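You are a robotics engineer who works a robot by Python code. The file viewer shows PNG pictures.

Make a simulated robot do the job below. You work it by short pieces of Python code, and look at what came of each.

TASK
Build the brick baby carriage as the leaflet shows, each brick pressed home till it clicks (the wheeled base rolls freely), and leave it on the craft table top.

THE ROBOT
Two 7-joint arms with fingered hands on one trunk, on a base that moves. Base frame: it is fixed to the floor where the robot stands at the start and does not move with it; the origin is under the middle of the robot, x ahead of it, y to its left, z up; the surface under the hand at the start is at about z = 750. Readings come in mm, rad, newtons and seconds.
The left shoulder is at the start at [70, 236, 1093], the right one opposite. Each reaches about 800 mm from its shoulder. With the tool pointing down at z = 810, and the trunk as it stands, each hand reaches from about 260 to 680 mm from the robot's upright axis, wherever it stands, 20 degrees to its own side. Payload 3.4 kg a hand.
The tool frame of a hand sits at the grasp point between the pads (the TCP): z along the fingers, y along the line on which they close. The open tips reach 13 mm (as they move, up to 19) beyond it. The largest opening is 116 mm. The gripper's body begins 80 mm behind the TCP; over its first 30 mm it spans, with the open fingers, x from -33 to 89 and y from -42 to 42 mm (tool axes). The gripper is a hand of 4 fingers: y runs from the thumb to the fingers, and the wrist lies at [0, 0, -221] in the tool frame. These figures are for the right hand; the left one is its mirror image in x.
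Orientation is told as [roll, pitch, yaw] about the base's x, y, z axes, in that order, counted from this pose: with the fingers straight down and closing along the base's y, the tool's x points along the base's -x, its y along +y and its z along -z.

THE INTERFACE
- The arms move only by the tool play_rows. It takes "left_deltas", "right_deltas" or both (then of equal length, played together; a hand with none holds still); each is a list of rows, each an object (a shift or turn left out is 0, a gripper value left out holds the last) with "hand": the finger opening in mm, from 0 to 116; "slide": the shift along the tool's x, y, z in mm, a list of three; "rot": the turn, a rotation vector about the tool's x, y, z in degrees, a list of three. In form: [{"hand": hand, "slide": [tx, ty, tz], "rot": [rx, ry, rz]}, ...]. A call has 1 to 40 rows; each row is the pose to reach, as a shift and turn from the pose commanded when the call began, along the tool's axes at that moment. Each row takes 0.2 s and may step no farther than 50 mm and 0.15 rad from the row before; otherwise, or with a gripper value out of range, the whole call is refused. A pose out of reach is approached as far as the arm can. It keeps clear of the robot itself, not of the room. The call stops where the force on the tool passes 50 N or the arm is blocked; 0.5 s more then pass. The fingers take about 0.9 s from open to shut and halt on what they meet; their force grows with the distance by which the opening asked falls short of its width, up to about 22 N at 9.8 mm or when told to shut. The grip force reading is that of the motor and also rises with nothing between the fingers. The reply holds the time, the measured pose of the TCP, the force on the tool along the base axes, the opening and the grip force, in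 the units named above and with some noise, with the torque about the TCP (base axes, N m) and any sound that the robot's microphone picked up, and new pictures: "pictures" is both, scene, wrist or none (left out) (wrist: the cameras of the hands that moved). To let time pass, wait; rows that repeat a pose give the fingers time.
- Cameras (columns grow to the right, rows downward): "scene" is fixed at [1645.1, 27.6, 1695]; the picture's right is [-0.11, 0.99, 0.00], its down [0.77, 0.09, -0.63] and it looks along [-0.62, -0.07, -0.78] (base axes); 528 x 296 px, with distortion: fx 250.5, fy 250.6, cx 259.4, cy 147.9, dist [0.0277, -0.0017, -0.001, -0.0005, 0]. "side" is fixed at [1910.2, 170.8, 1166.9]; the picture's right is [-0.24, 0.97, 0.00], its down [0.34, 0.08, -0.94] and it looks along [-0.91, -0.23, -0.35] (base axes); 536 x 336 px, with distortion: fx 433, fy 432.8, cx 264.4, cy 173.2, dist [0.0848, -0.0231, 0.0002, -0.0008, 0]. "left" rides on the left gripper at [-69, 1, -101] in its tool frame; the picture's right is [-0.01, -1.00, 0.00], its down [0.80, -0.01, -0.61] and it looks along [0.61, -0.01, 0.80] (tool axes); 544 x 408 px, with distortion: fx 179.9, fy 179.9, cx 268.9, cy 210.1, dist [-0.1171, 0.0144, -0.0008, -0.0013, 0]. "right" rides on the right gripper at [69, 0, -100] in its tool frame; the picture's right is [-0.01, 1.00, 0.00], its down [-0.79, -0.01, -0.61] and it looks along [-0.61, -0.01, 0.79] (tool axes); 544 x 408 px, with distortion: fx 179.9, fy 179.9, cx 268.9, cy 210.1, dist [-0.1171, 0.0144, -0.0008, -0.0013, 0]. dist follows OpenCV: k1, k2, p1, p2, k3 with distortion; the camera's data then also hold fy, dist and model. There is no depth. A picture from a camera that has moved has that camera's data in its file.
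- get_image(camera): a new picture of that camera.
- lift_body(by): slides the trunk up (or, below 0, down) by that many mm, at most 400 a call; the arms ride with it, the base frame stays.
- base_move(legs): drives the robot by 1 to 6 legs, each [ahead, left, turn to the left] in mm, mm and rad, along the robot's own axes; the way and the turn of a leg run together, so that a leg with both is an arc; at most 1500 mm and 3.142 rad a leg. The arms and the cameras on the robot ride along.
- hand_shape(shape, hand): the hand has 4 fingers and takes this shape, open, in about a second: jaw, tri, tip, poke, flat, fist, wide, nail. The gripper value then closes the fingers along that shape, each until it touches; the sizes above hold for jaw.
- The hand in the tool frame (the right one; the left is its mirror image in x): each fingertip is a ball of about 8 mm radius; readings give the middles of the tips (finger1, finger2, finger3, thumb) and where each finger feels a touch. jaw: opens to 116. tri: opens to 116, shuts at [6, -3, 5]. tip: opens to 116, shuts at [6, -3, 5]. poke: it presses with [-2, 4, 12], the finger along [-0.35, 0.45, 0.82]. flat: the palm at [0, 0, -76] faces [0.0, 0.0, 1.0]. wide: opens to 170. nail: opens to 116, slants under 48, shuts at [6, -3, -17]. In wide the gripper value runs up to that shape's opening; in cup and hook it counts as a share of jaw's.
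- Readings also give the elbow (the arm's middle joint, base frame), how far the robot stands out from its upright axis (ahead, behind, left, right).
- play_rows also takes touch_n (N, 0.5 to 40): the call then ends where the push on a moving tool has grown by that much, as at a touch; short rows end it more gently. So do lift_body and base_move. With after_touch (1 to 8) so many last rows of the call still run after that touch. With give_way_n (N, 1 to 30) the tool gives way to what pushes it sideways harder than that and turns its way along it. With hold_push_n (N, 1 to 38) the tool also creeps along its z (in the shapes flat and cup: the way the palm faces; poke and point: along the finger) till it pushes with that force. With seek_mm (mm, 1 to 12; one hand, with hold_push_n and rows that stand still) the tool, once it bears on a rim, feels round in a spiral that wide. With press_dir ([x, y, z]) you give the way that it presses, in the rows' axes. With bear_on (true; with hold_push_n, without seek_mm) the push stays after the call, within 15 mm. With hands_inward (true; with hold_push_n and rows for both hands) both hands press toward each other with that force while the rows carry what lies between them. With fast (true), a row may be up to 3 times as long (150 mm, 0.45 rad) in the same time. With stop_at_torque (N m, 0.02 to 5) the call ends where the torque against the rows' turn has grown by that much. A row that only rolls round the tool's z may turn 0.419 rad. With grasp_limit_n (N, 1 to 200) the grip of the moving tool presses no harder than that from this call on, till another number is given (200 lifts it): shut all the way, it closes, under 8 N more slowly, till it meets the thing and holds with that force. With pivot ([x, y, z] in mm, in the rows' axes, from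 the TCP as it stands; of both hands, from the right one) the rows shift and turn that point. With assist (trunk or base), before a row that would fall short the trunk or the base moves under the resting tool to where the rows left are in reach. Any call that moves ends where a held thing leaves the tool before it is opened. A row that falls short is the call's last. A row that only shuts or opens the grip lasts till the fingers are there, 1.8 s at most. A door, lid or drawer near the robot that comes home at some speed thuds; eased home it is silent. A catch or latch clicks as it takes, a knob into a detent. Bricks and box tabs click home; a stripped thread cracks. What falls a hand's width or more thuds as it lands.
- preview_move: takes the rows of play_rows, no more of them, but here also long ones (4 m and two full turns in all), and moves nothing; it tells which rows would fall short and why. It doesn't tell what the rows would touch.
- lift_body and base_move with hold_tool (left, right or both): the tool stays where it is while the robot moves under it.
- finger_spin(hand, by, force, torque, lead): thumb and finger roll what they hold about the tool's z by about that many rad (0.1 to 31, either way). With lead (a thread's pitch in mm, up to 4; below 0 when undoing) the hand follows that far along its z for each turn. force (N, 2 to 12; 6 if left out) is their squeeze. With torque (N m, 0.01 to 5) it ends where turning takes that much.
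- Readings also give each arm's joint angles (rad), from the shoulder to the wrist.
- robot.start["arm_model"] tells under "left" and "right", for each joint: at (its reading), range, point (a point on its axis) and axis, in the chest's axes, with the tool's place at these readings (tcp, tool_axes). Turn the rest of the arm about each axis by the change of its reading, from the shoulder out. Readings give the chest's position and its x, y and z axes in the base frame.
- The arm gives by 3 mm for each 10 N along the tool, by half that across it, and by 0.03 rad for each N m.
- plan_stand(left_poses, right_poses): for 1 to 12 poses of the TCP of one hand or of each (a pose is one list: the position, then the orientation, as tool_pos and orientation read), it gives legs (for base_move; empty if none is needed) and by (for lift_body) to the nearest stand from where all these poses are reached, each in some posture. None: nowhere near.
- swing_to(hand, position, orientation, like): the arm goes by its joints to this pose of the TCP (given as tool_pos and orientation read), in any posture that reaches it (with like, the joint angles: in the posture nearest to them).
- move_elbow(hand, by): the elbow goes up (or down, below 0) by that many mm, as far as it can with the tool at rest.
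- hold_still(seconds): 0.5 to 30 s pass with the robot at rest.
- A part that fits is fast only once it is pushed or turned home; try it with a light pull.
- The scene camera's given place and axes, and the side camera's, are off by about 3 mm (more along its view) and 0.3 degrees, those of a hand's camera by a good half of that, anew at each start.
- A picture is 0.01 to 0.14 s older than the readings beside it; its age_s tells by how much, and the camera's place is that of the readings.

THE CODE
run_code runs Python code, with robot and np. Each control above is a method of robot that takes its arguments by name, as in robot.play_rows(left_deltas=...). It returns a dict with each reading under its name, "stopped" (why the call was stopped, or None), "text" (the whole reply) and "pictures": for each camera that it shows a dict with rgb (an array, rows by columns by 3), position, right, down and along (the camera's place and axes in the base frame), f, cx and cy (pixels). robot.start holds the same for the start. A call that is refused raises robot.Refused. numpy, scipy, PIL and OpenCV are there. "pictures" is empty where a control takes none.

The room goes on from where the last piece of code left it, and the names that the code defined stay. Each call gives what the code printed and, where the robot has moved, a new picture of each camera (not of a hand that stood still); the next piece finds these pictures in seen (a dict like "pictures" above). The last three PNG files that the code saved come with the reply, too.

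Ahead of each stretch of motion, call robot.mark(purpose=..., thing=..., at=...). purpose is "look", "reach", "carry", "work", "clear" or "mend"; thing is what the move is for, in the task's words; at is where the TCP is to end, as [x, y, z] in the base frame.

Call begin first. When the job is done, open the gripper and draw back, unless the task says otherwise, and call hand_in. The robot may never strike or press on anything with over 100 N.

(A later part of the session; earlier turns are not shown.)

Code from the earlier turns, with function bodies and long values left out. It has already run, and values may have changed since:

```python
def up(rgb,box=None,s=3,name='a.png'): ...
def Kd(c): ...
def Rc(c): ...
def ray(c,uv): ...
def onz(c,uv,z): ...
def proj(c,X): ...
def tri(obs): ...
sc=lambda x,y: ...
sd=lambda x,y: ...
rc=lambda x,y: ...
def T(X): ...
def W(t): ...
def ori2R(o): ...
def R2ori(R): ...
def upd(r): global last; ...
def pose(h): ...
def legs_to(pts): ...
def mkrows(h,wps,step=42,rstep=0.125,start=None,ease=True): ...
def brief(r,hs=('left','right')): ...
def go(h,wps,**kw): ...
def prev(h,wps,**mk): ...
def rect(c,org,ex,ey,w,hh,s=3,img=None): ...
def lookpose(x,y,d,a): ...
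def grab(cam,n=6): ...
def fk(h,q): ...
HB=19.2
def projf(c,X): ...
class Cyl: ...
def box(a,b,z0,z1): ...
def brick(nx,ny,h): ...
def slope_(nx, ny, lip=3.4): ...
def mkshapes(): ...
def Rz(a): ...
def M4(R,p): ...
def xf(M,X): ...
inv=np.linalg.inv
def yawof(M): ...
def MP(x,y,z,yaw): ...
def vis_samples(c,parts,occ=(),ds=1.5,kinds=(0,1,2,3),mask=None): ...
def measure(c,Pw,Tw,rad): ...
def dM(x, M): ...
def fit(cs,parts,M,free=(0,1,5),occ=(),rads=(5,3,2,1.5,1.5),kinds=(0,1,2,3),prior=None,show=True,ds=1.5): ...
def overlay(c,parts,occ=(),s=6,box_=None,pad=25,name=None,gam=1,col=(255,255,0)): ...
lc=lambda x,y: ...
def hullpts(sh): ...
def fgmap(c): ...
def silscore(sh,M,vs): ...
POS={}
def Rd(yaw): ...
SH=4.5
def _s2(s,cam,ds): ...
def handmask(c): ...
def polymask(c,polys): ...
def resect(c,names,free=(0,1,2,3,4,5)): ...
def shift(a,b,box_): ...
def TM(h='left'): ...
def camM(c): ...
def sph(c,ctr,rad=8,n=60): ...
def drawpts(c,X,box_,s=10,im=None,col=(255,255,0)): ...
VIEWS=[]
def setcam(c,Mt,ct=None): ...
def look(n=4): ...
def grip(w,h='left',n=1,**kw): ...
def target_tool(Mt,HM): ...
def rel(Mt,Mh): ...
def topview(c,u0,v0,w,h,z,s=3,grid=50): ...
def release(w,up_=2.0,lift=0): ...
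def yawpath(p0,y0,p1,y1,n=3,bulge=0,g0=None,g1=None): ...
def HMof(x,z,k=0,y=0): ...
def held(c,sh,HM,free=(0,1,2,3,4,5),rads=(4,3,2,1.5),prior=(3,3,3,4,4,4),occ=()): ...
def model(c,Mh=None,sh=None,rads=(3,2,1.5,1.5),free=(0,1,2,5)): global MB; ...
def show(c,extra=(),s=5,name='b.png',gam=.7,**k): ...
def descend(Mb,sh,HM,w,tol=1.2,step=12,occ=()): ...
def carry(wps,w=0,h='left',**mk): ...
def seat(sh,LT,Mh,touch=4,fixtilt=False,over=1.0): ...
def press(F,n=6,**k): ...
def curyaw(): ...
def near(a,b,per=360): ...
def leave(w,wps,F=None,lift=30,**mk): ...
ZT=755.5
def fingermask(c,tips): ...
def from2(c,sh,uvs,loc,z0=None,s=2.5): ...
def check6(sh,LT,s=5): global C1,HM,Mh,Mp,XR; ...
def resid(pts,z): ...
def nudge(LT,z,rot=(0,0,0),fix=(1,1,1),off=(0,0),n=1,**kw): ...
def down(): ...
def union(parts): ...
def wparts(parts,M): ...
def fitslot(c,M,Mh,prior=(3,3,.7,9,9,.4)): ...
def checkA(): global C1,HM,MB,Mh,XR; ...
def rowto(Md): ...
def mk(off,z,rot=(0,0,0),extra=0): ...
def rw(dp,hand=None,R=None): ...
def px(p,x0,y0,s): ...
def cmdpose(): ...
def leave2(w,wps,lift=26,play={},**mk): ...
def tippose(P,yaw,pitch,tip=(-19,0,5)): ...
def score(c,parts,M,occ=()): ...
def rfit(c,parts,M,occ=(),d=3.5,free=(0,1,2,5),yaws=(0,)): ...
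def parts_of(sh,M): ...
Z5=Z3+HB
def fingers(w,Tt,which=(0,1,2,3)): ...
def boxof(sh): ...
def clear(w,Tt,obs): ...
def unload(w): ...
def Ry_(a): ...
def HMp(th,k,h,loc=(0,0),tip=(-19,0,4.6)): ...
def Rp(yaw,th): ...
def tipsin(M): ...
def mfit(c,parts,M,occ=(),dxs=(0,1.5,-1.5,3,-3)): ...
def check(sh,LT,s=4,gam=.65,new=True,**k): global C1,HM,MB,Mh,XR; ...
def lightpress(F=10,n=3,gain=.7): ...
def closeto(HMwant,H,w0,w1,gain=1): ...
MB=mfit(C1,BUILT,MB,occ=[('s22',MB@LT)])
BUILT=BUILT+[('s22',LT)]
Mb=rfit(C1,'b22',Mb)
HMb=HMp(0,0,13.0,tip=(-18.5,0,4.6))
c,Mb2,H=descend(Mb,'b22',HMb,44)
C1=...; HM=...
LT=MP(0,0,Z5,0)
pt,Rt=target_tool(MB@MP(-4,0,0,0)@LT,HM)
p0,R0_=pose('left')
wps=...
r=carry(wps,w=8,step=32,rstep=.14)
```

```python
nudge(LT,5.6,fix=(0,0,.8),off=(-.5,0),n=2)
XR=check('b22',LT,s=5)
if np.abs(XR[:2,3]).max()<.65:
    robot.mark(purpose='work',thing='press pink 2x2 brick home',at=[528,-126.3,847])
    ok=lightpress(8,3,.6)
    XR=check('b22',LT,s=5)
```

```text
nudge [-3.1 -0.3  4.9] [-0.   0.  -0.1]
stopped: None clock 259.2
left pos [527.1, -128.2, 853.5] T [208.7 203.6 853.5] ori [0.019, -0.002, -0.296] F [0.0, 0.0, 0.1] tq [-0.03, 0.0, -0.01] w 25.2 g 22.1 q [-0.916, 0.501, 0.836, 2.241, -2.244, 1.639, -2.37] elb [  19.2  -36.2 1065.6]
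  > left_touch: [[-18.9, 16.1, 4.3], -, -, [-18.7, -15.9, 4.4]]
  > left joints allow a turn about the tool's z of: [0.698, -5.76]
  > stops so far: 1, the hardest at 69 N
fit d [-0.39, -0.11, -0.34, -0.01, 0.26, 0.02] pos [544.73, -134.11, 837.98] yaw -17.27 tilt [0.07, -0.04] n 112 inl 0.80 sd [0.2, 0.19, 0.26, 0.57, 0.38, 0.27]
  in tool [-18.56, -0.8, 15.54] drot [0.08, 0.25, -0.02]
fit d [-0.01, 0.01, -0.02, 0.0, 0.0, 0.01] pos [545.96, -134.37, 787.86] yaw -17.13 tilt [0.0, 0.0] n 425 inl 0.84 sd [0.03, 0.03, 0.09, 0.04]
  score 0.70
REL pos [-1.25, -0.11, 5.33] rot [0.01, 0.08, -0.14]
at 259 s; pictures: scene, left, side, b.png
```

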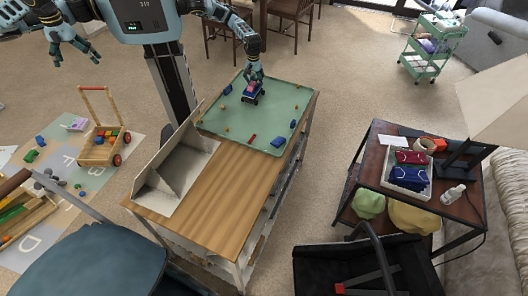

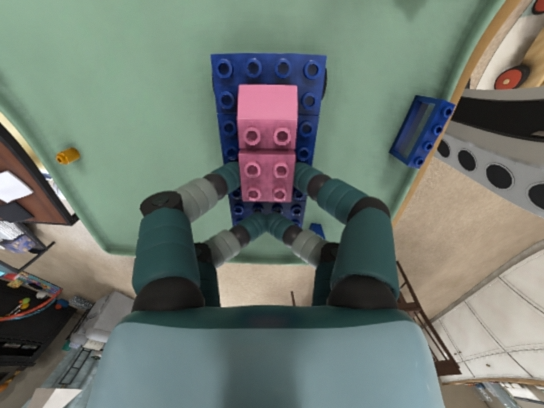

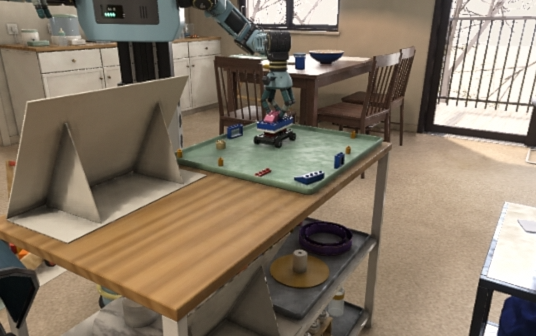

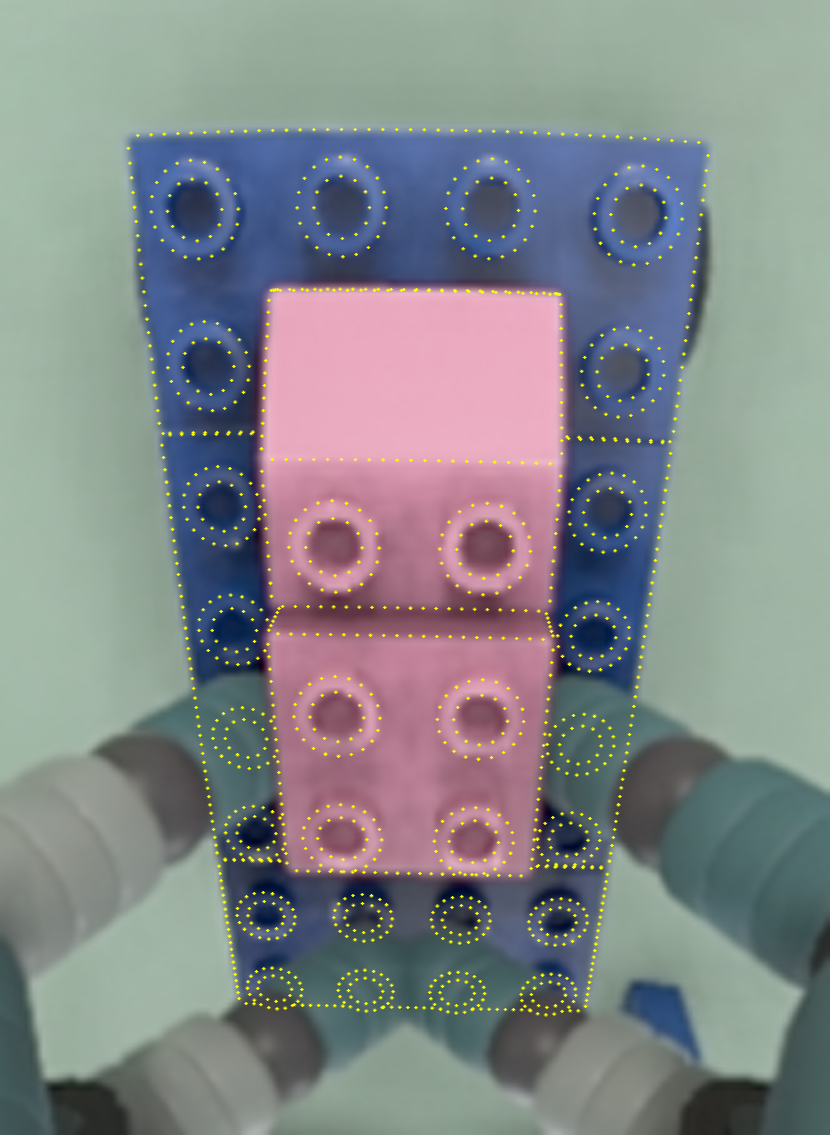

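```python
nudge(LT,5.0,fix=(0,0,0),off=(.3,0),n=1)
robot.mark(purpose='work',thing='press pink 2x2 brick home',at=[528,-128.6,847])
ok=press(8,3,press_dir=down())
XR=check('b22',LT,s=5)
if not ok and XR[2,3]<3.8 and np.abs(XR[:2,3]).max()<.9:
    ok=press(22,5,press_dir=down());print(ok)
    XR=check('b22',LT,s=5)
```

```text
nudge [-1.6  0.1  0.3] [-0.  0. -0.]
stopped: None clock 259.7
left pos [529.7, -127.6, 852.3] T [211.  205.  852.3] ori [0.019, -0.002, -0.296] F [-0.6, 0.2, -0.3] tq [-0.02, -0.02, 0.01] w 25.2 g 22.5 q [-0.911, 0.506, 0.829, 2.241, -2.248, 1.639, -2.363] elb [  19.6  -38.5 1067.5]
  > left_touch: [[-19.0, 16.2, 3.0], -, -, [-19.3, -15.7, 4.2]]
  > left joints allow a turn about the tool's z of: [0.698, -5.76]
  > stops so far: 1, the hardest at 69 N
stopped: None clock 260.6
left pos [529.5, -127.6, 850.5] T [210.8 205.  850.5] ori [0.021, -0.007, -0.296] F [0.3, -0.7, 7.0] tq [-0.04, -0.08, 0.01] w 25.6 g 22.2 q [-0.913, 0.504, 0.822, 2.234, -2.251, 1.627, -2.367] elb [  14.   -35.6 1064.3]
  > left_mean force: [0.37, 0.07, 3.34]
  > left_touch: [[-19.4, 16.7, 3.8], -, -, [-17.9, -15.8, 2.7]]
  > right_mean force: [0.16, 0.23, -0.21]
  > left joints allow a turn about the tool's z of: [0.698, -5.934]
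  > stops so far: 1, the hardest at 69 N
[[-19.0, 20.2, 4.0], [19.0, 6.8, -0.8], [19.6, -4.9, -1.3], [-17.8, -20.9, 3.0]]
fit d [0.03, 0.11, 0.85, 0.7, 0.16, 0.17] pos [547.25, -133.39, 835.93] yaw -17.10 tilt [-0.07, -0.76] n 112 inl 0.77 sd [0.19, 0.2, 0.26, 0.59, 0.37, 0.27]
  in tool [-18.56, -0.67, 14.69] drot [-0.63, 0.36, -0.16]
fit d [-0.01, 0.02, -0.05, 0.0, 0.0, -0.01] pos [547.35, -133.54, 787.65] yaw -17.15 tilt [0.0, 0.0] n 411 inl 0.86 sd [0.03, 0.03, 0.09, 0.04]
  score 0.72
REL pos [-0.14, 0.11, 3.48] rot [0.75, 0.16, 0.05]
stopped: None clock 261.8
left pos [530.1, -129.0, 849.9] T [211.8 203.8 849.9] ori [0.024, -0.016, -0.293] F [0.4, 0.6, 19.8] tq [-0.14, -0.34, 0.04] w 26.2 g 21.9 q [-0.913, 0.499, 0.82, 2.229, -2.25, 1.614, -2.372] elb [  18.1  -37.6 1065. ]
  > left_mean force: [0.51, 1.26, 15.83]
  > left_touch: [[-17.9, 17.7, 5.4], -, -, [-17.9, -16.3, 5.1]]
  > right_mean force: [-0.02, -0.02, -0.09]
  > left joints allow a turn about the tool's z of: [0.698, -5.934]
  > stops so far: 1, the hardest at 69 N
[[-19.5, 20.7, 4.3], [19.0, 6.8, -0.8], [19.6, -4.9, -1.3], [-17.4, -19.4, 2.4]]
False
fit d [0.18, 0.51, 0.42, -1.12, -0.12, -0.3] pos [548.18, -134.22, 835.92] yaw -17.21 tilt [-0.73, 0.34] n 108 inl 0.77 sd [0.17, 0.19, 0.26, 0.56, 0.33, 0.27]
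  in tool [-18.6, -0.12, 14.28] drot [1.04, -0.44, 0.27]
fit d [-0.0, 0.02, -0.02, 0.0, 0.0, -0.02] pos [548.32, -134.08, 788.36] yaw -17.00 tilt [0.0, 0.0] n 398 inl 0.85 sd [0.03, 0.03, 0.09, 0.05]
  score 0.69
REL pos [-0.09, -0.18, 2.75] rot [-0.11, -0.8, -0.22]
at 262 s; pictures: scene, left, side, b.png
```

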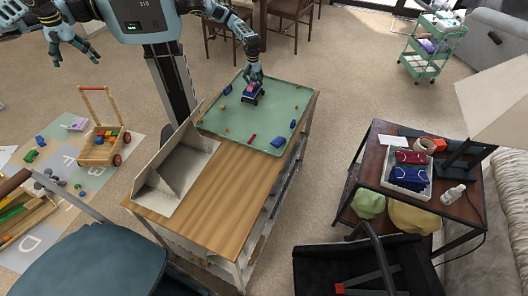

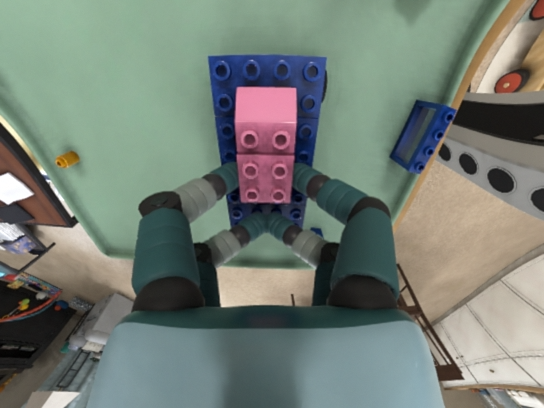

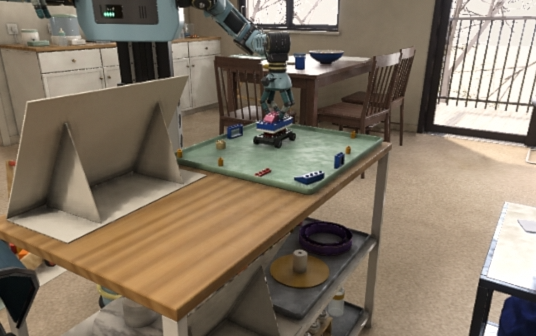

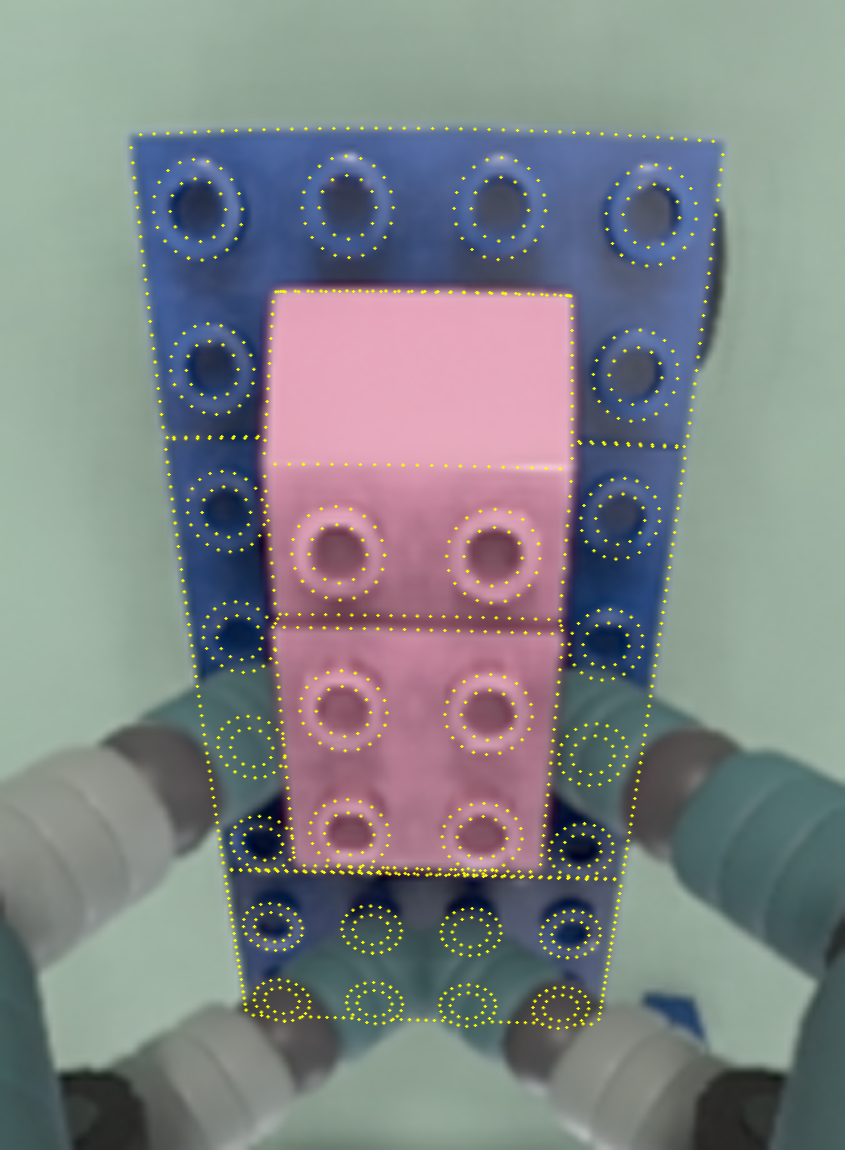

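```python
def totop(Pl,wopen,w,lift,pitch=0,yaw=None,parts=None):
    """let go, rise, shut to w and hang the front tips over the local point Pl (tip middles) of the seat"""
    global C1,MB
    yw=yawof(MB) if yaw is None else yaw
    pt,Rt=tippose(xf(MB@LT,np.array(Pl,float)),yw,pitch)
    r=leave2(wopen,[(pt+[0,0,4],Rt,w),(pt+[0,0,3],Rt,w)],lift=lift,step=9)
    C1=look();MB=mfit(C1,BUILT if parts is None else parts,MB)
    tp=tipsin(MB@LT);d=(MB@LT)[:3,:3]@(np.array(Pl,float)-(tp[0]+tp[3])/2*[1,0,1]*1-[0,0,0]);
    off=xf(inv(MB@LT)@TM(),np.array([-18.6,0,5.]));d=(MB@LT)[:3,:3]@(np.array(Pl,float)-off)
    print('tips',tp[[0,3]].tolist(),'shift',np.round(d,1));assert np.linalg.norm(d)<9
    sl=(pose('left')[1].T@(d*[.8,.8,1])).tolist();s0=(pose('left')[1].T@(d*[.8,.8,.2])).tolist()
    r=upd(robot.play_rows(left_deltas=[{'hand':float(w),'slide':s0},{'hand':float(w),'slide':sl}]));brief(r,('left',));print(r['left_fingertips'])
robot.mark(purpose='work',thing='press pink 2x2 brick home from above',at=[529,-128.6,866])
totop((0,0,HB+2.5+SH+8.5),42,4,23,parts=BUILT+[('b22',LT@MP(0,0,2.3,0))])
ok=press(28,6,press_dir=down());print(ok)
C1=look();MB=mfit(C1,BUILT,MB,occ=[('b22',MB@LT)]);print(tipsin(MB@LT))
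overlay(C1,wparts(BUILT+[('b22',LT)],MB),s=5,name='b.png',gam=.7)
```

```text
stopped: None clock 263.6
left pos [529.9, -128.1, 875.4] T [211.3 204.6 875.4] ori [-0.006, 0.009, -0.296] F [0.3, -0.6, 0.2] tq [0.01, -0.03, 0.0] w 21.0 g 0.1 q [-0.915, 0.545, 0.887, 2.267, -2.18, 1.719, -2.334] elb [  17.8  -24.3 1073.4]
  > left joints allow a turn about the tool's z of: [0.698, -5.585]
  > stops so far: 1, the hardest at 69 N
fit d [-0.01, 0.02, -0.09, 0.0, 0.0, -0.01] pos [547.38, -133.32, 787.08] yaw -17.14 tilt [0.0, 0.0] n 562 inl 0.71 sd [0.03, 0.03, 0.1, 0.05]
  score 0.62
tips [[0.9, 18.9, 38.4], [-0.0, -18.9, 38.9]] shift [-0.3  0.2 -3.7]
stopped: None clock 265.0
left pos [529.3, -128.2, 872.9] T [210.8 204.3 872.9] ori [-0.006, 0.011, -0.295] F [-0.2, -1.3, 3.3] tq [-0.05, -0.04, -0.03] w 3.3 g 0.1 q [-0.911, 0.55, 0.876, 2.257, -2.183, 1.712, -2.334] elb [  13.8  -26.  1072.8]
  > left_touch: [-, -, -, [-23.2, -11.7, 14.0]]
  > left joints allow a turn about the tool's z of: [0.698, -5.585]
  > stops so far: 1, the hardest at 69 N
[[-18.7, 10.0, 3.6], [19.4, 9.4, 4.2], [19.6, -10.1, 5.3], [-18.9, -10.3, 5.0]]
stopped: None clock 266.8
left pos [530.9, -130.2, 867.4] T [213.  202.9 867.4] ori [-0.004, -0.004, -0.298] F [0.1, -2.3, 25.1] tq [-0.34, -0.46, -0.07] w 7.6 g 7.4 q [-0.913, 0.541, 0.864, 2.241, -2.185, 1.681, -2.349] elb [  14.8  -26.2 1068.7]
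  > left_mean force: [-0.71, -1.77, 18.49]
  > left_touch: [[-18.3, 12.7, 13.9], -, -, [-21.4, -8.7, 11.4]]
  > right_mean force: [0.17, 0.1, -0.14]
  > left joints allow a turn about the tool's z of: [0.698, -5.76]
  > heard: click
  > stops so far: 1, the hardest at 69 N
[[-18.6, 12.2, 4.9], [18.5, 6.5, 3.1], [18.2, -6.3, 2.9], [-18.8, -8.7, 1.3]]
True
fit d [-0.01, 0.0, -0.02, 0.0, 0.0, 0.01] pos [549.24, -134.18, 787.42] yaw -17.13 tilt [0.0, 0.0] n 443 inl 0.84 sd [0.03, 0.04, 0.1, 0.05]
  score 0.71
[[ -0.1  10.6  30.3]
 [-37.2   4.9  32. ]
 [-36.9  -7.9  32.2]
 [  0.1 -10.3  34. ]]
at 267 s; pictures: scene, left, side, b.png
```

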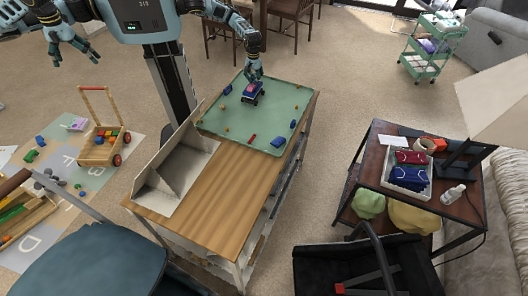

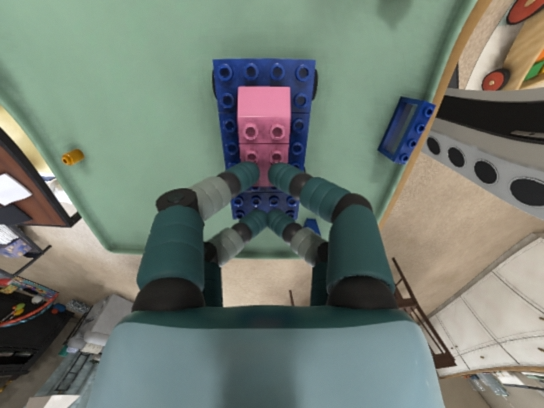

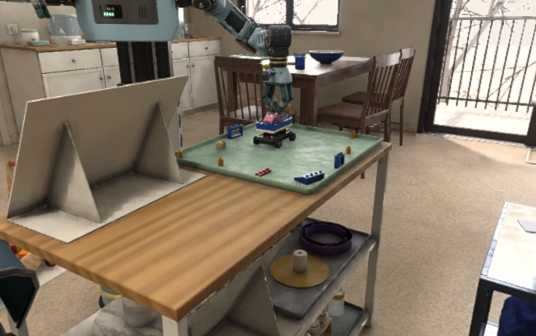

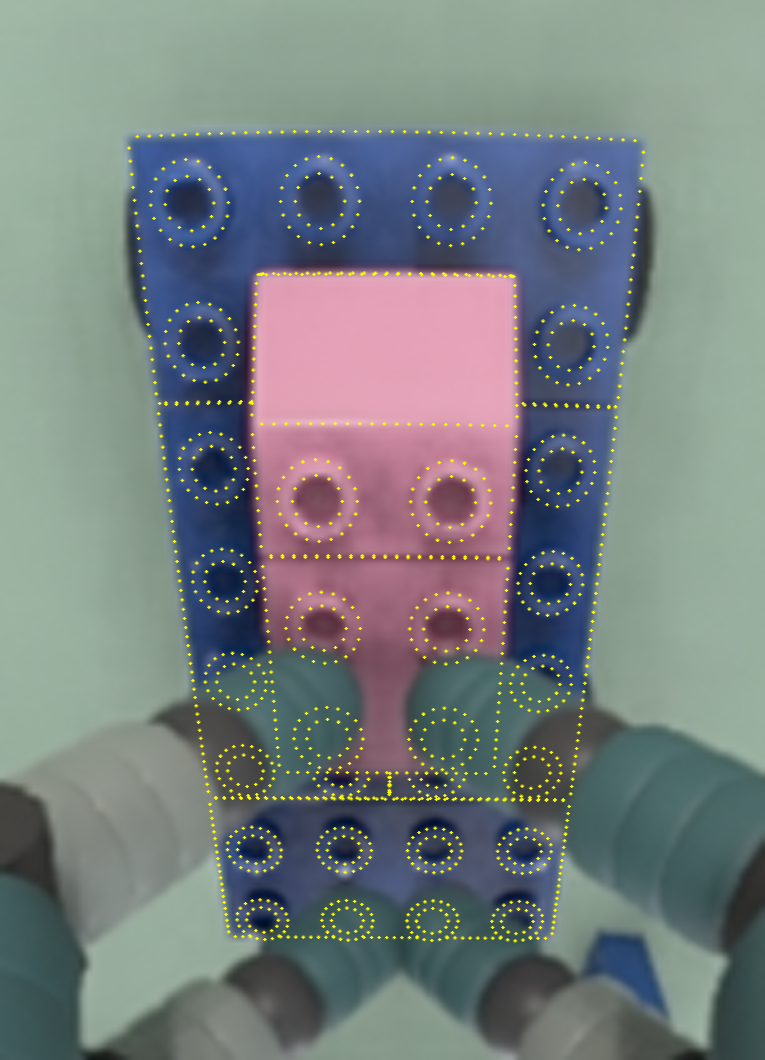

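```python
BUILT=BUILT+[('b22',LT)]
cv=[c for c in VIEWS if abs(c['TM'][0,3]-559.2)<.5 and abs(c['TM'][2,3]-873.3)<.5][0]
Mb=MP(653,-286,ZT,-48)
Mb=rfit(cv,'r2',Mb,free=(0,1,5),yaws=(0,-20,20,40));overlay(cv,[('r2',Mb)],s=8,name='a.png',pad=12)
ya=(yawof(Mb)+90)%90-90;print(ya);Mb=MP(Mb[0,3],Mb[1,3],ZT,ya)
HMb=HMp(0,0,13.6,tip=(-18.6,0,4.6));pt,Rt=target_tool(Mb,HMb);p0,_=pose('left');print(pt,T(pt))
wps=[(W([275,196,893]),Rd(-22),24),(W([345,150,855]),Rd((ya*2-17)/3),46),(pt+[0,0,40],Rt,46)]
pr=prev('left',wps+[(pt,Rt)])
```

```text
fit d [-0.02, -0.02, 0.0, 0.0, 0.0, -0.02] pos [653.68, -286.13, 755.5] yaw -47.63 tilt [0.0, 0.0] n 70 inl 0.87 sd [0.08, 0.1, 0.86]
score 0.76
-47.628082926404375
[ 641.1 -272.4  773.7] [362.3 102.6 773.7]
every row is in reach
left fingertips at the last pose, as now bent (base frame): [[661.0, -275.0, 757.0], [631.0, -251.0, 759.0], [622.0, -259.0, 759.0], [646.0, -288.0, 760.0]]
at 267 s; pictures: scene, side, a.png
```

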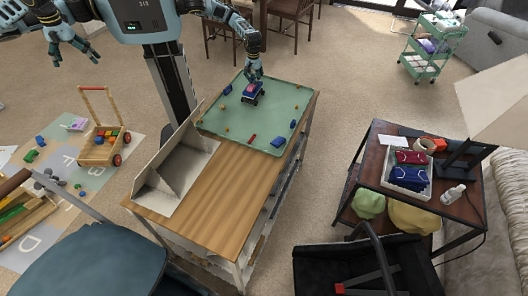

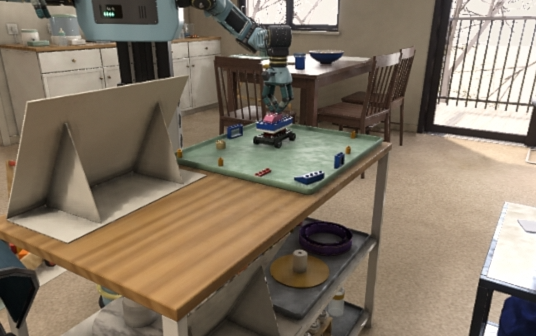

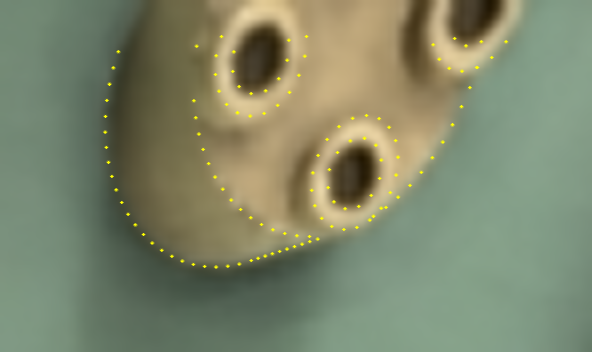

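```python
robot.mark(purpose='reach',thing='tan round 2x2 brick',at=[float(x) for x in pt])
r=leave2(12,wps,lift=16,step=34,rstep=.12)
C1=look();Mb=rfit(C1,'r2',Mb)
overlay(C1,[('r2',Mb)],s=8,name='b.png',gam=.9)
```

```text
stopped: None clock 269.4
left pos [639.4, -268.7, 811.3] T [359.5 105.5 811.3] ori [-0.009, 0.014, -0.83] F [-0.3, -0.3, 1.0] tq [0.0, -0.01, 0.0] w 45.6 g 0.0 q [-0.6, 0.878, 0.035, 2.339, -2.429, 1.562, -2.145] elb [  63.1   64.9 1062.5]
  > left joints allow a turn about the tool's z of: [1.222, -5.585]
  > stops so far: 1, the hardest at 69 N
fit d [-0.12, 0.13, -0.62, 0.0, 0.0, -0.04] pos [652.67, -287.07, 754.88] yaw -47.21 tilt [0.0, 0.0] n 122 inl 0.82 sd [0.1, 0.11, 0.43, 0.61]
score 0.73
at 269 s; pictures: scene, right, left, side, b.png
```

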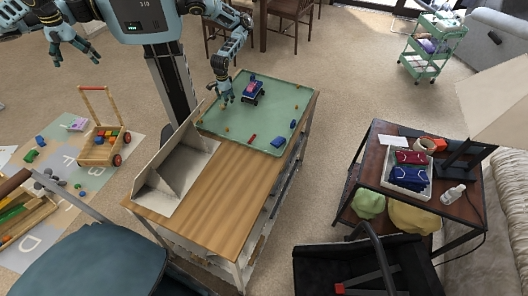

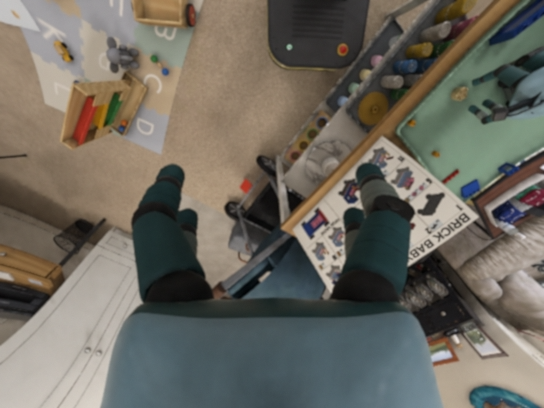

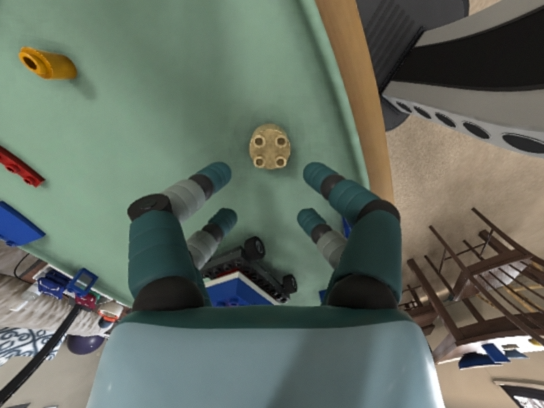

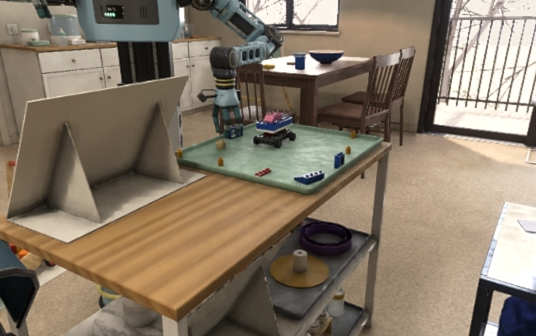

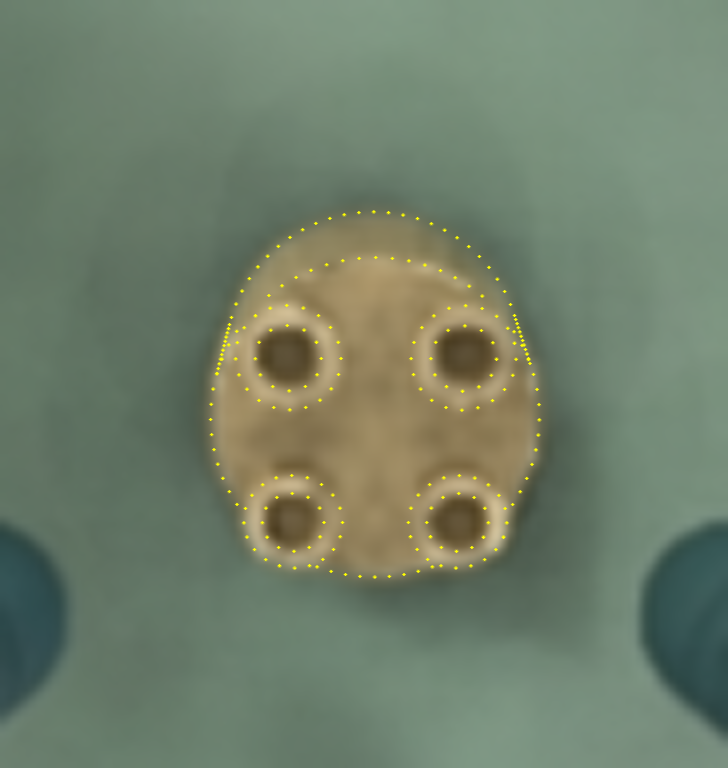

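```python
HMb=HMp(0,0,14.1,tip=(-18.6,0,4.9));Mb[2,3]=755.3
c,Mb2,H=descend(Mb,'r2',HMb,44)
print(tipsin(Mb2))
if np.abs(H[:3,3]-HMb[:3,3]).max()<3.5:
    r=closeto(HMb,H,40,16,gain=.75)
    C1=look();Mh,HM=held(C1,'r2',HMb);print(tipsin(Mh))
    overlay(C1,[('r2',Mh)],s=6,name='b.png',gam=.9,pad=40)
```

```text
stopped: None clock 270.9
left pos [640.6, -274.3, 776.8] T [362.4 100.6 776.8] ori [-0.001, -0.005, -0.824] F [0.4, 0.4, 0.4] tq [-0.01, 0.0, 0.0] w 44.2 g 0.1 q [-0.586, 0.838, -0.052, 2.255, -2.505, 1.463, -2.161] elb [  62.2   56.7 1055.2]
  > left joints allow a turn about the tool's z of: [1.222, -5.585]
  > stops so far: 1, the hardest at 69 N
fit d [-0.07, 0.1, 0.0, 0.0, 0.0, 0.04] pos [652.6, -286.97, 755.3] yaw -47.17 tilt [0.0, 0.0] n 108 inl 0.92 sd [0.05, 0.06, 0.47]
fit d [0.05, -0.07, 0.19, 0.0, 0.0, -0.0] pos [652.65, -287.04, 755.49] yaw -47.18 tilt [0.0, 0.0] n 108 inl 0.92 sd [0.08, 0.1, 0.24, 0.47]
  before closing: in tool [-17.43, 0.21, 21.4] want [-18.6   0.   19. ]
[[  1.5  30.4  16.9]
 [-36.9  29.7  15.6]
 [-36.7 -30.2  16.3]
 [  1.3 -29.8  16.8]]
stopped: None clock 272.5
left pos [639.0, -274.8, 773.7] T [361.   99.6 773.7] ori [-0.001, -0.005, -0.824] F [-1.0, 0.4, 0.1] tq [0.0, -0.01, 0.0] w 23.2 g 18.0 q [-0.588, 0.838, -0.054, 2.248, -2.508, 1.456, -2.164] elb [  62.7   57.5 1052.8]
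  > left_mean force: [-0.03, -0.01, 0.02]
  > left_touch: [[-17.8, 15.9, 3.4], -, -, [-18.1, -14.9, 3.9]]
  > right_mean force: [-0.22, -0.05, -0.07]
  > left joints allow a turn about the tool's z of: [1.222, -5.585]
  > stops so far: 1, the hardest at 69 N
[[-18.8, 22.1, 3.5], [18.9, 5.9, -0.1], [18.3, -4.3, -0.2], [-18.8, -20.2, 4.4]]
fit d [-0.75, 0.78, 0.29, 0.91, 0.61, -0.15] pos [650.94, -287.76, 755.09] yaw -47.36 tilt [0.45, -0.66] n 79 inl 0.93 sd [0.11, 0.16, 0.33, 0.37, 0.35, 0.53]
  in tool [-17.52, -0.02, 18.7] drot [-0.17, 1.08, 0.15]
[[  0.9  22.2  15.2]
 [-36.8   5.9  18.1]
 [-36.2  -4.3  18.2]
 [  1.1 -20.1  14.4]]
at 272 s; pictures: scene, left, side, b.png
```

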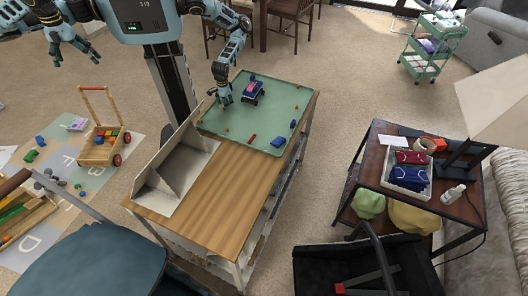

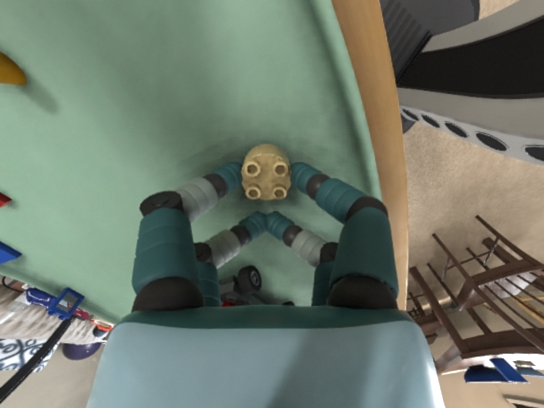

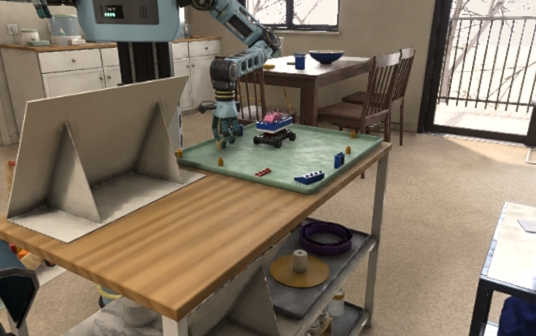

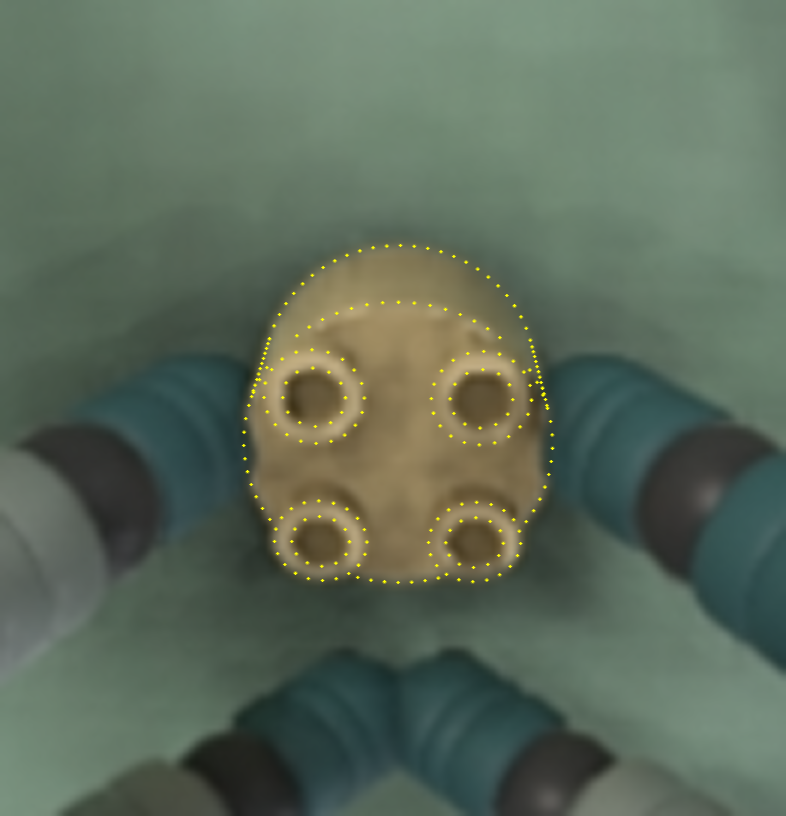

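```python
MB[2,3]=787.5
LT=MP(-32,0,Z5,0)
pt,Rt=target_tool(MB@MP(-4,0,0,0)@LT,HM);p0,R0_=pose('left');print(pt)
wps=[(p0+[0,0,14],R0_),(W([350,125,842]),Rd(-42)),(W([295,178,888]),Rd(-31)),(pt+[14,0,40],Rd(-19)),(pt+[-1,0,29],Rt),(pt+[0,0,11],Rt)]
pr=prev('left',wps)
if 'every row' in pr['text']:
    robot.mark(purpose='carry',thing='tan round 2x2 brick',at=[float(x) for x in pt])
    r=carry(wps,w=15,step=30,rstep=.14);print(r['left_fingertips'])
    XR=check('r2',LT,s=5)
```

```text
[ 497.8 -118.3  850.7]
every row is in reach
left fingertips at the last pose, as now bent (base frame): [[523.0, -102.0, 858.0], [482.0, -105.0, 861.0], [479.0, -116.0, 861.0], [511.0, -141.0, 858.0]]
stopped: None clock 275.4
left pos [498.3, -117.5, 861.7] T [178.  204.7 861.7] ori [-0.002, -0.018, -0.301] F [0.0, 0.4, -0.1] tq [0.01, 0.04, 0.0] w 23.3 g 17.8 q [-0.962, 0.45, 0.948, 2.22, -2.173, 1.653, -2.487] elb [  12.3  -54.1 1071.4]
  > left_touch: [[-17.7, 16.0, 3.4], -, -, [-18.0, -14.6, 3.8]]
  > left joints allow a turn about the tool's z of: [0.524, -5.76]
  > stops so far: 1, the hardest at 69 N
[[-18.8, 22.1, 3.5], [18.9, 5.9, -0.1], [18.3, -4.3, -0.2], [-18.8, -20.2, 4.4]]
fit d [0.04, -0.07, 0.46, -0.43, -0.3, 0.4] pos [515.38, -122.92, 843.78] yaw -16.99 tilt [-0.27, 0.36] n 82 inl 0.93 sd [0.13, 0.1, 0.36, 0.34, 0.33, 0.5]
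  in tool [-17.59, -0.07, 18.24] drot [0.31, -0.41, -0.41]
fit d [-0.06, 0.04, -0.11, 0.0, 0.0, 0.01] pos [548.75, -133.77, 787.63] yaw -17.07 tilt [0.0, 0.0] n 520 inl 0.72 sd [0.02, 0.03, 0.09, 0.05]
  score 0.62
REL pos [-3.09, 0.58, 11.35] rot [-0.26, -0.36, 0.08]
at 275 s; pictures: scene, left, side, b.png
```

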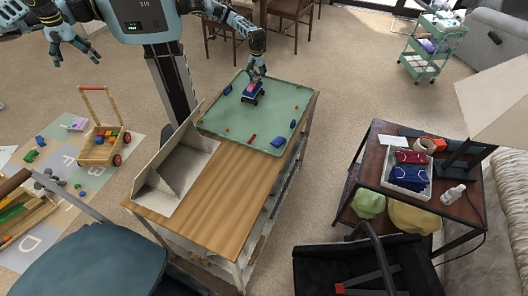

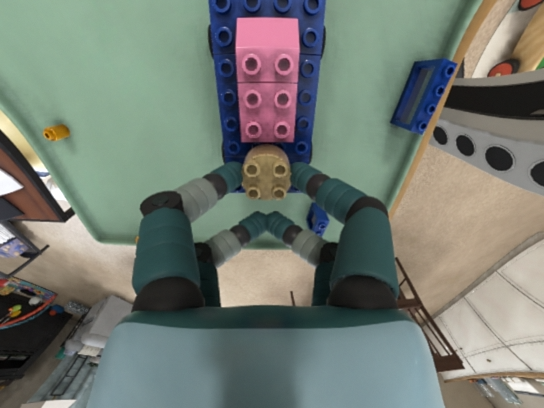

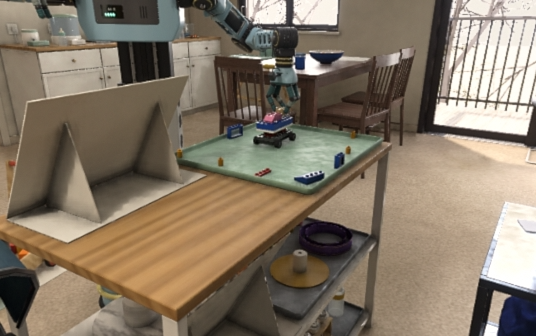

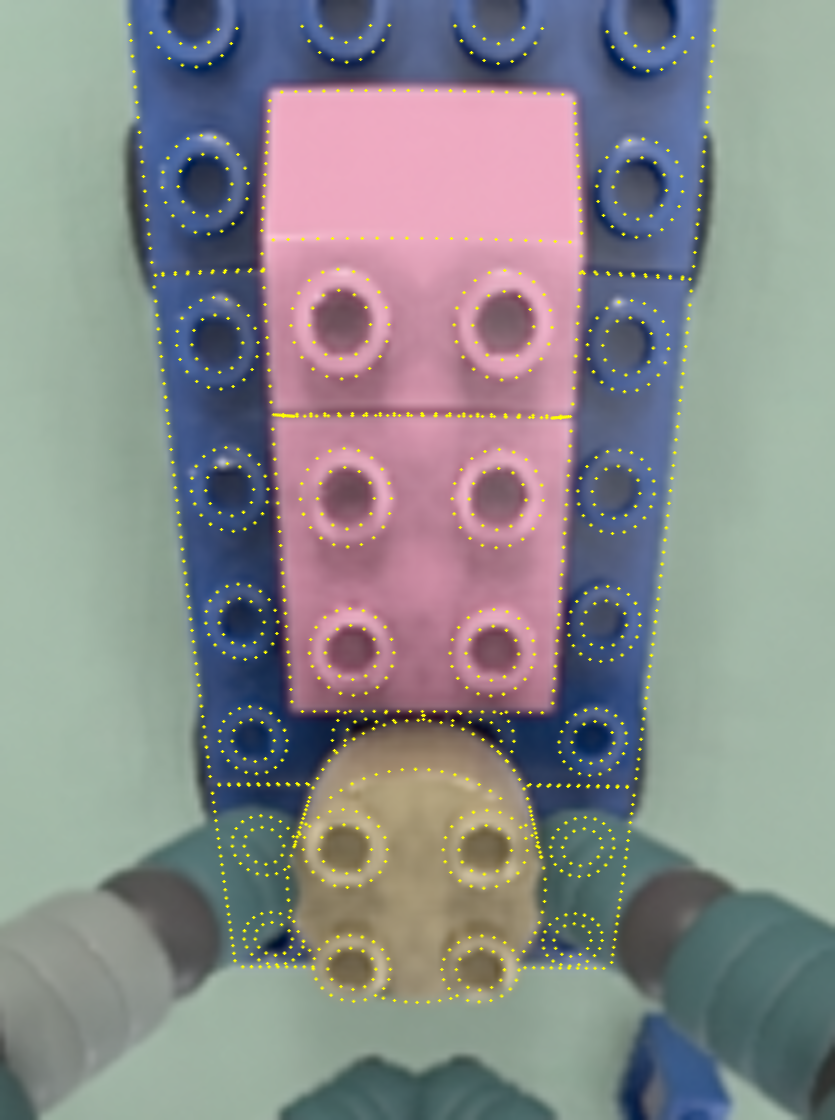

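```python
nudge(LT,5.6,fix=(0,0,.8),off=(-.2,0.05),n=2)
XR=check('r2',LT,s=5)
if np.abs(XR[:2,3]).max()<.65:
    robot.mark(purpose='work',thing='press tan round brick home',at=[501,-119,850])
    ok=lightpress(8,3,.6)
    XR=check('r2',LT,s=5)
```

```text
nudge [-2.8 -0.5  5.8] [ 0.  -0.   0.1]
stopped: None clock 276.2
left pos [500.6, -119.2, 856.1] T [180.7 203.9 856.1] ori [-0.002, -0.017, -0.301] F [0.6, -1.0, -0.5] tq [-0.01, -0.01, -0.01] w 23.3 g 18.8 q [-0.956, 0.454, 0.925, 2.211, -2.187, 1.641, -2.478] elb [  13.4  -51.3 1072. ]
  > left_touch: [[-17.7, 15.6, 3.8], -, -, [-17.8, -15.5, 3.8]]
  > left joints allow a turn about the tool's z of: [0.524, -5.934]
  > stops so far: 1, the hardest at 69 N
fit d [0.17, -0.04, -0.14, -0.16, -0.61, -0.03] pos [517.83, -124.65, 838.03] yaw -17.02 tilt [-0.83, 0.5] n 75 inl 0.89 sd [0.17, 0.12, 0.35, 0.36, 0.38, 0.51]
  in tool [-17.76, -0.06, 18.38] drot [-0.03, -0.63, 0.04]
fit d [-0.07, 0.01, -0.02, 0.0, 0.0, 0.06] pos [549.18, -134.7, 787.38] yaw -16.99 tilt [0.0, 0.0] n 521 inl 0.66 sd [0.02, 0.03, 0.08, 0.05]
  score 0.62
REL pos [-0.92, 0.45, 5.85] rot [-0.24, -0.94, -0.04]
at 276 s; pictures: scene, left, side, b.png
```

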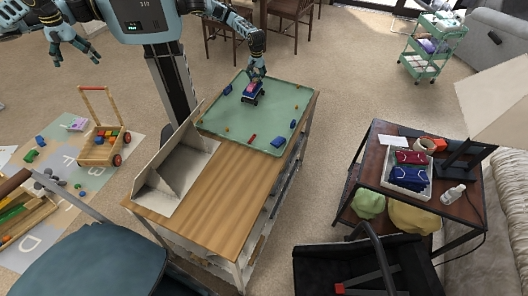

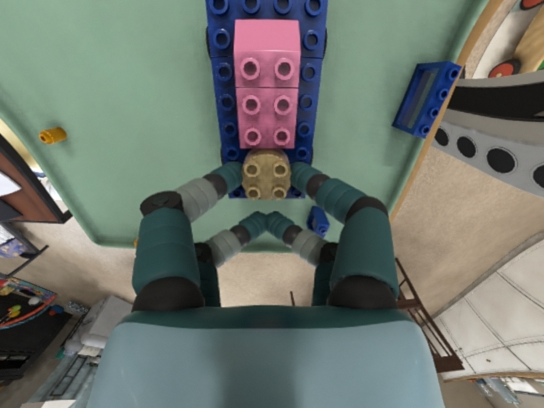

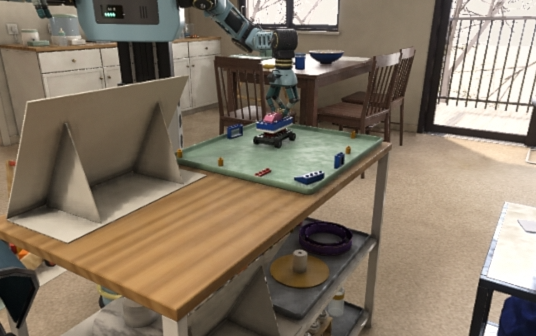

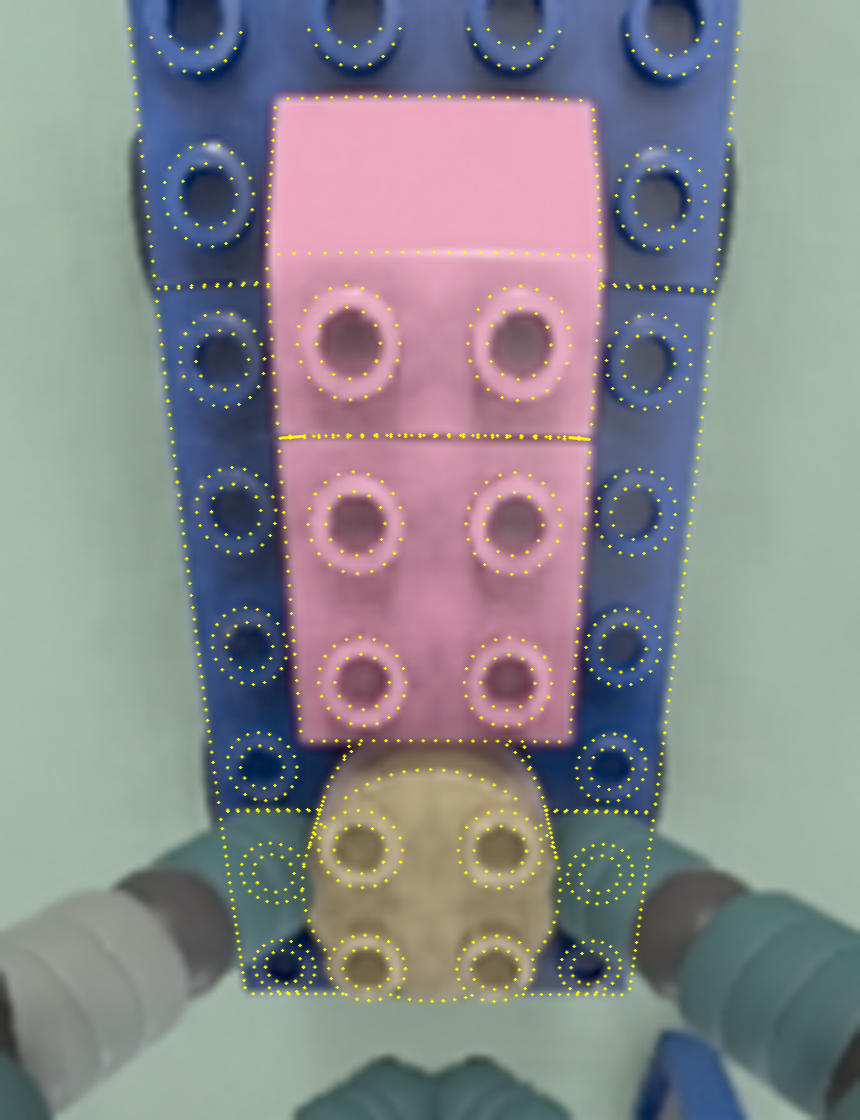

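```python
nudge(LT,5.2,fix=(0,0,0),off=(.2,0.05),n=1)
robot.mark(purpose='work',thing='press tan round brick home',at=[501.5,-120,850])
ok=press(8,3,press_dir=down())
XR=check('r2',LT,s=5)
if not ok and XR[2,3]<3.8 and np.abs(XR[:2,3]).max()<.9:
    ok=press(24,6,press_dir=down());print(ok)
    XR=check('r2',LT,s=5)
```

```text
nudge [-1.1 -0.4  0.7] [ 0. -0. -0.]
stopped: None clock 276.6
left pos [500.6, -119.2, 854.9] T [180.7 203.9 854.9] ori [-0.002, -0.017, -0.301] F [1.1, -0.3, -0.6] tq [-0.02, -0.01, 0.02] w 23.3 g 19.3 q [-0.955, 0.454, 0.922, 2.213, -2.189, 1.639, -2.477] elb [  13.4  -51.3 1072. ]
  > left_touch: [[-17.6, 16.3, 4.0], -, -, [-17.9, -15.6, 3.6]]
  > left joints allow a turn about the tool's z of: [0.524, -5.934]
  > stops so far: 1, the hardest at 69 N
stopped: None clock 277.4
left pos [502.1, -118.5, 852.6] T [181.9 205.  852.6] ori [-0.001, -0.019, -0.299] F [0.3, 1.4, 5.9] tq [0.02, -0.14, 0.01] w 23.4 g 18.7 q [-0.953, 0.456, 0.911, 2.204, -2.196, 1.627, -2.478] elb [  14.8  -52.2 1071.8]
  > left_mean force: [0.16, 0.7, 2.53]
  > left_touch: [[-17.5, 16.2, 4.0], -, -, [-17.9, -15.6, 4.4]]
  > right_mean force: [-0.14, -0.12, -0.16]
  > left joints allow a turn about the tool's z of: [0.524, -5.934]
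  > stops so far: 1, the hardest at 69 N
[[-18.8, 22.1, 3.5], [18.9, 5.9, -0.1], [18.3, -4.3, -0.2], [-18.8, -20.2, 4.4]]
fit d [-0.09, 0.29, 0.52, 0.14, 0.17, -0.21] pos [519.29, -123.63, 835.08] yaw -17.12 tilt [-0.79, 0.34] n 82 inl 0.88 sd [0.17, 0.12, 0.32, 0.36, 0.36, 0.49]
  in tool [-17.61, 0.18, 17.86] drot [-0.08, 0.2, 0.21]
fit d [-0.04, 0.02, -0.06, 0.0, 0.0, -0.0] pos [549.65, -133.22, 787.49] yaw -17.43 tilt [0.0, 0.0] n 490 inl 0.72 sd [0.02, 0.02, 0.08, 0.04]
  score 0.65
REL pos [0.17, 0.06, 2.79] rot [-0.09, -0.85, 0.3]
stopped: None clock 278.9
left pos [501.8, -119.0, 848.5] T [181.8 204.4 848.5] ori [0.009, -0.031, -0.302] F [0.8, 1.7, 23.0] tq [0.06, -0.45, 0.05] w 23.8 g 19.6 q [-0.953, 0.449, 0.901, 2.196, -2.201, 1.599, -2.487] elb [  15.4  -55.5 1068.9]
  > left_mean force: [0.46, 1.4, 15.71]
  > left_touch: [[-19.4, 18.0, 6.5], -, -, [-18.6, -15.4, 4.8]]
  > right_mean force: [0.12, -0.33, 0.08]
  > left joints allow a turn about the tool's z of: [0.524, -5.934]
  > heard: click
  > stops so far: 1, the hardest at 69 N
[[-18.8, 22.1, 3.5], [18.9, 5.9, -0.1], [18.3, -4.3, -0.2], [-18.8, -20.2, 4.4]]
True
fit d [-0.12, 0.06, 0.7, 0.21, 0.61, -0.21] pos [519.11, -124.0, 831.9] yaw -17.50 tilt [-1.0, -0.21] n 81 inl 0.79 sd [0.19, 0.14, 0.32, 0.39, 0.39, 0.5]
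  in tool [-17.49, 0.22, 17.16] drot [-0.02, 0.65, 0.21]
fit d [0.0, 0.02, -0.05, 0.0, 0.0, -0.01] pos [549.7, -133.8, 787.21] yaw -17.52 tilt [0.0, 0.0] n 536 inl 0.73 sd [0.02, 0.02, 0.06, 0.04]
  score 0.67
REL pos [-0.12, 0.14, -0.11] rot [0.5, -0.89, 0.02]
at 279 s; pictures: scene, right, left, side, b.png
```

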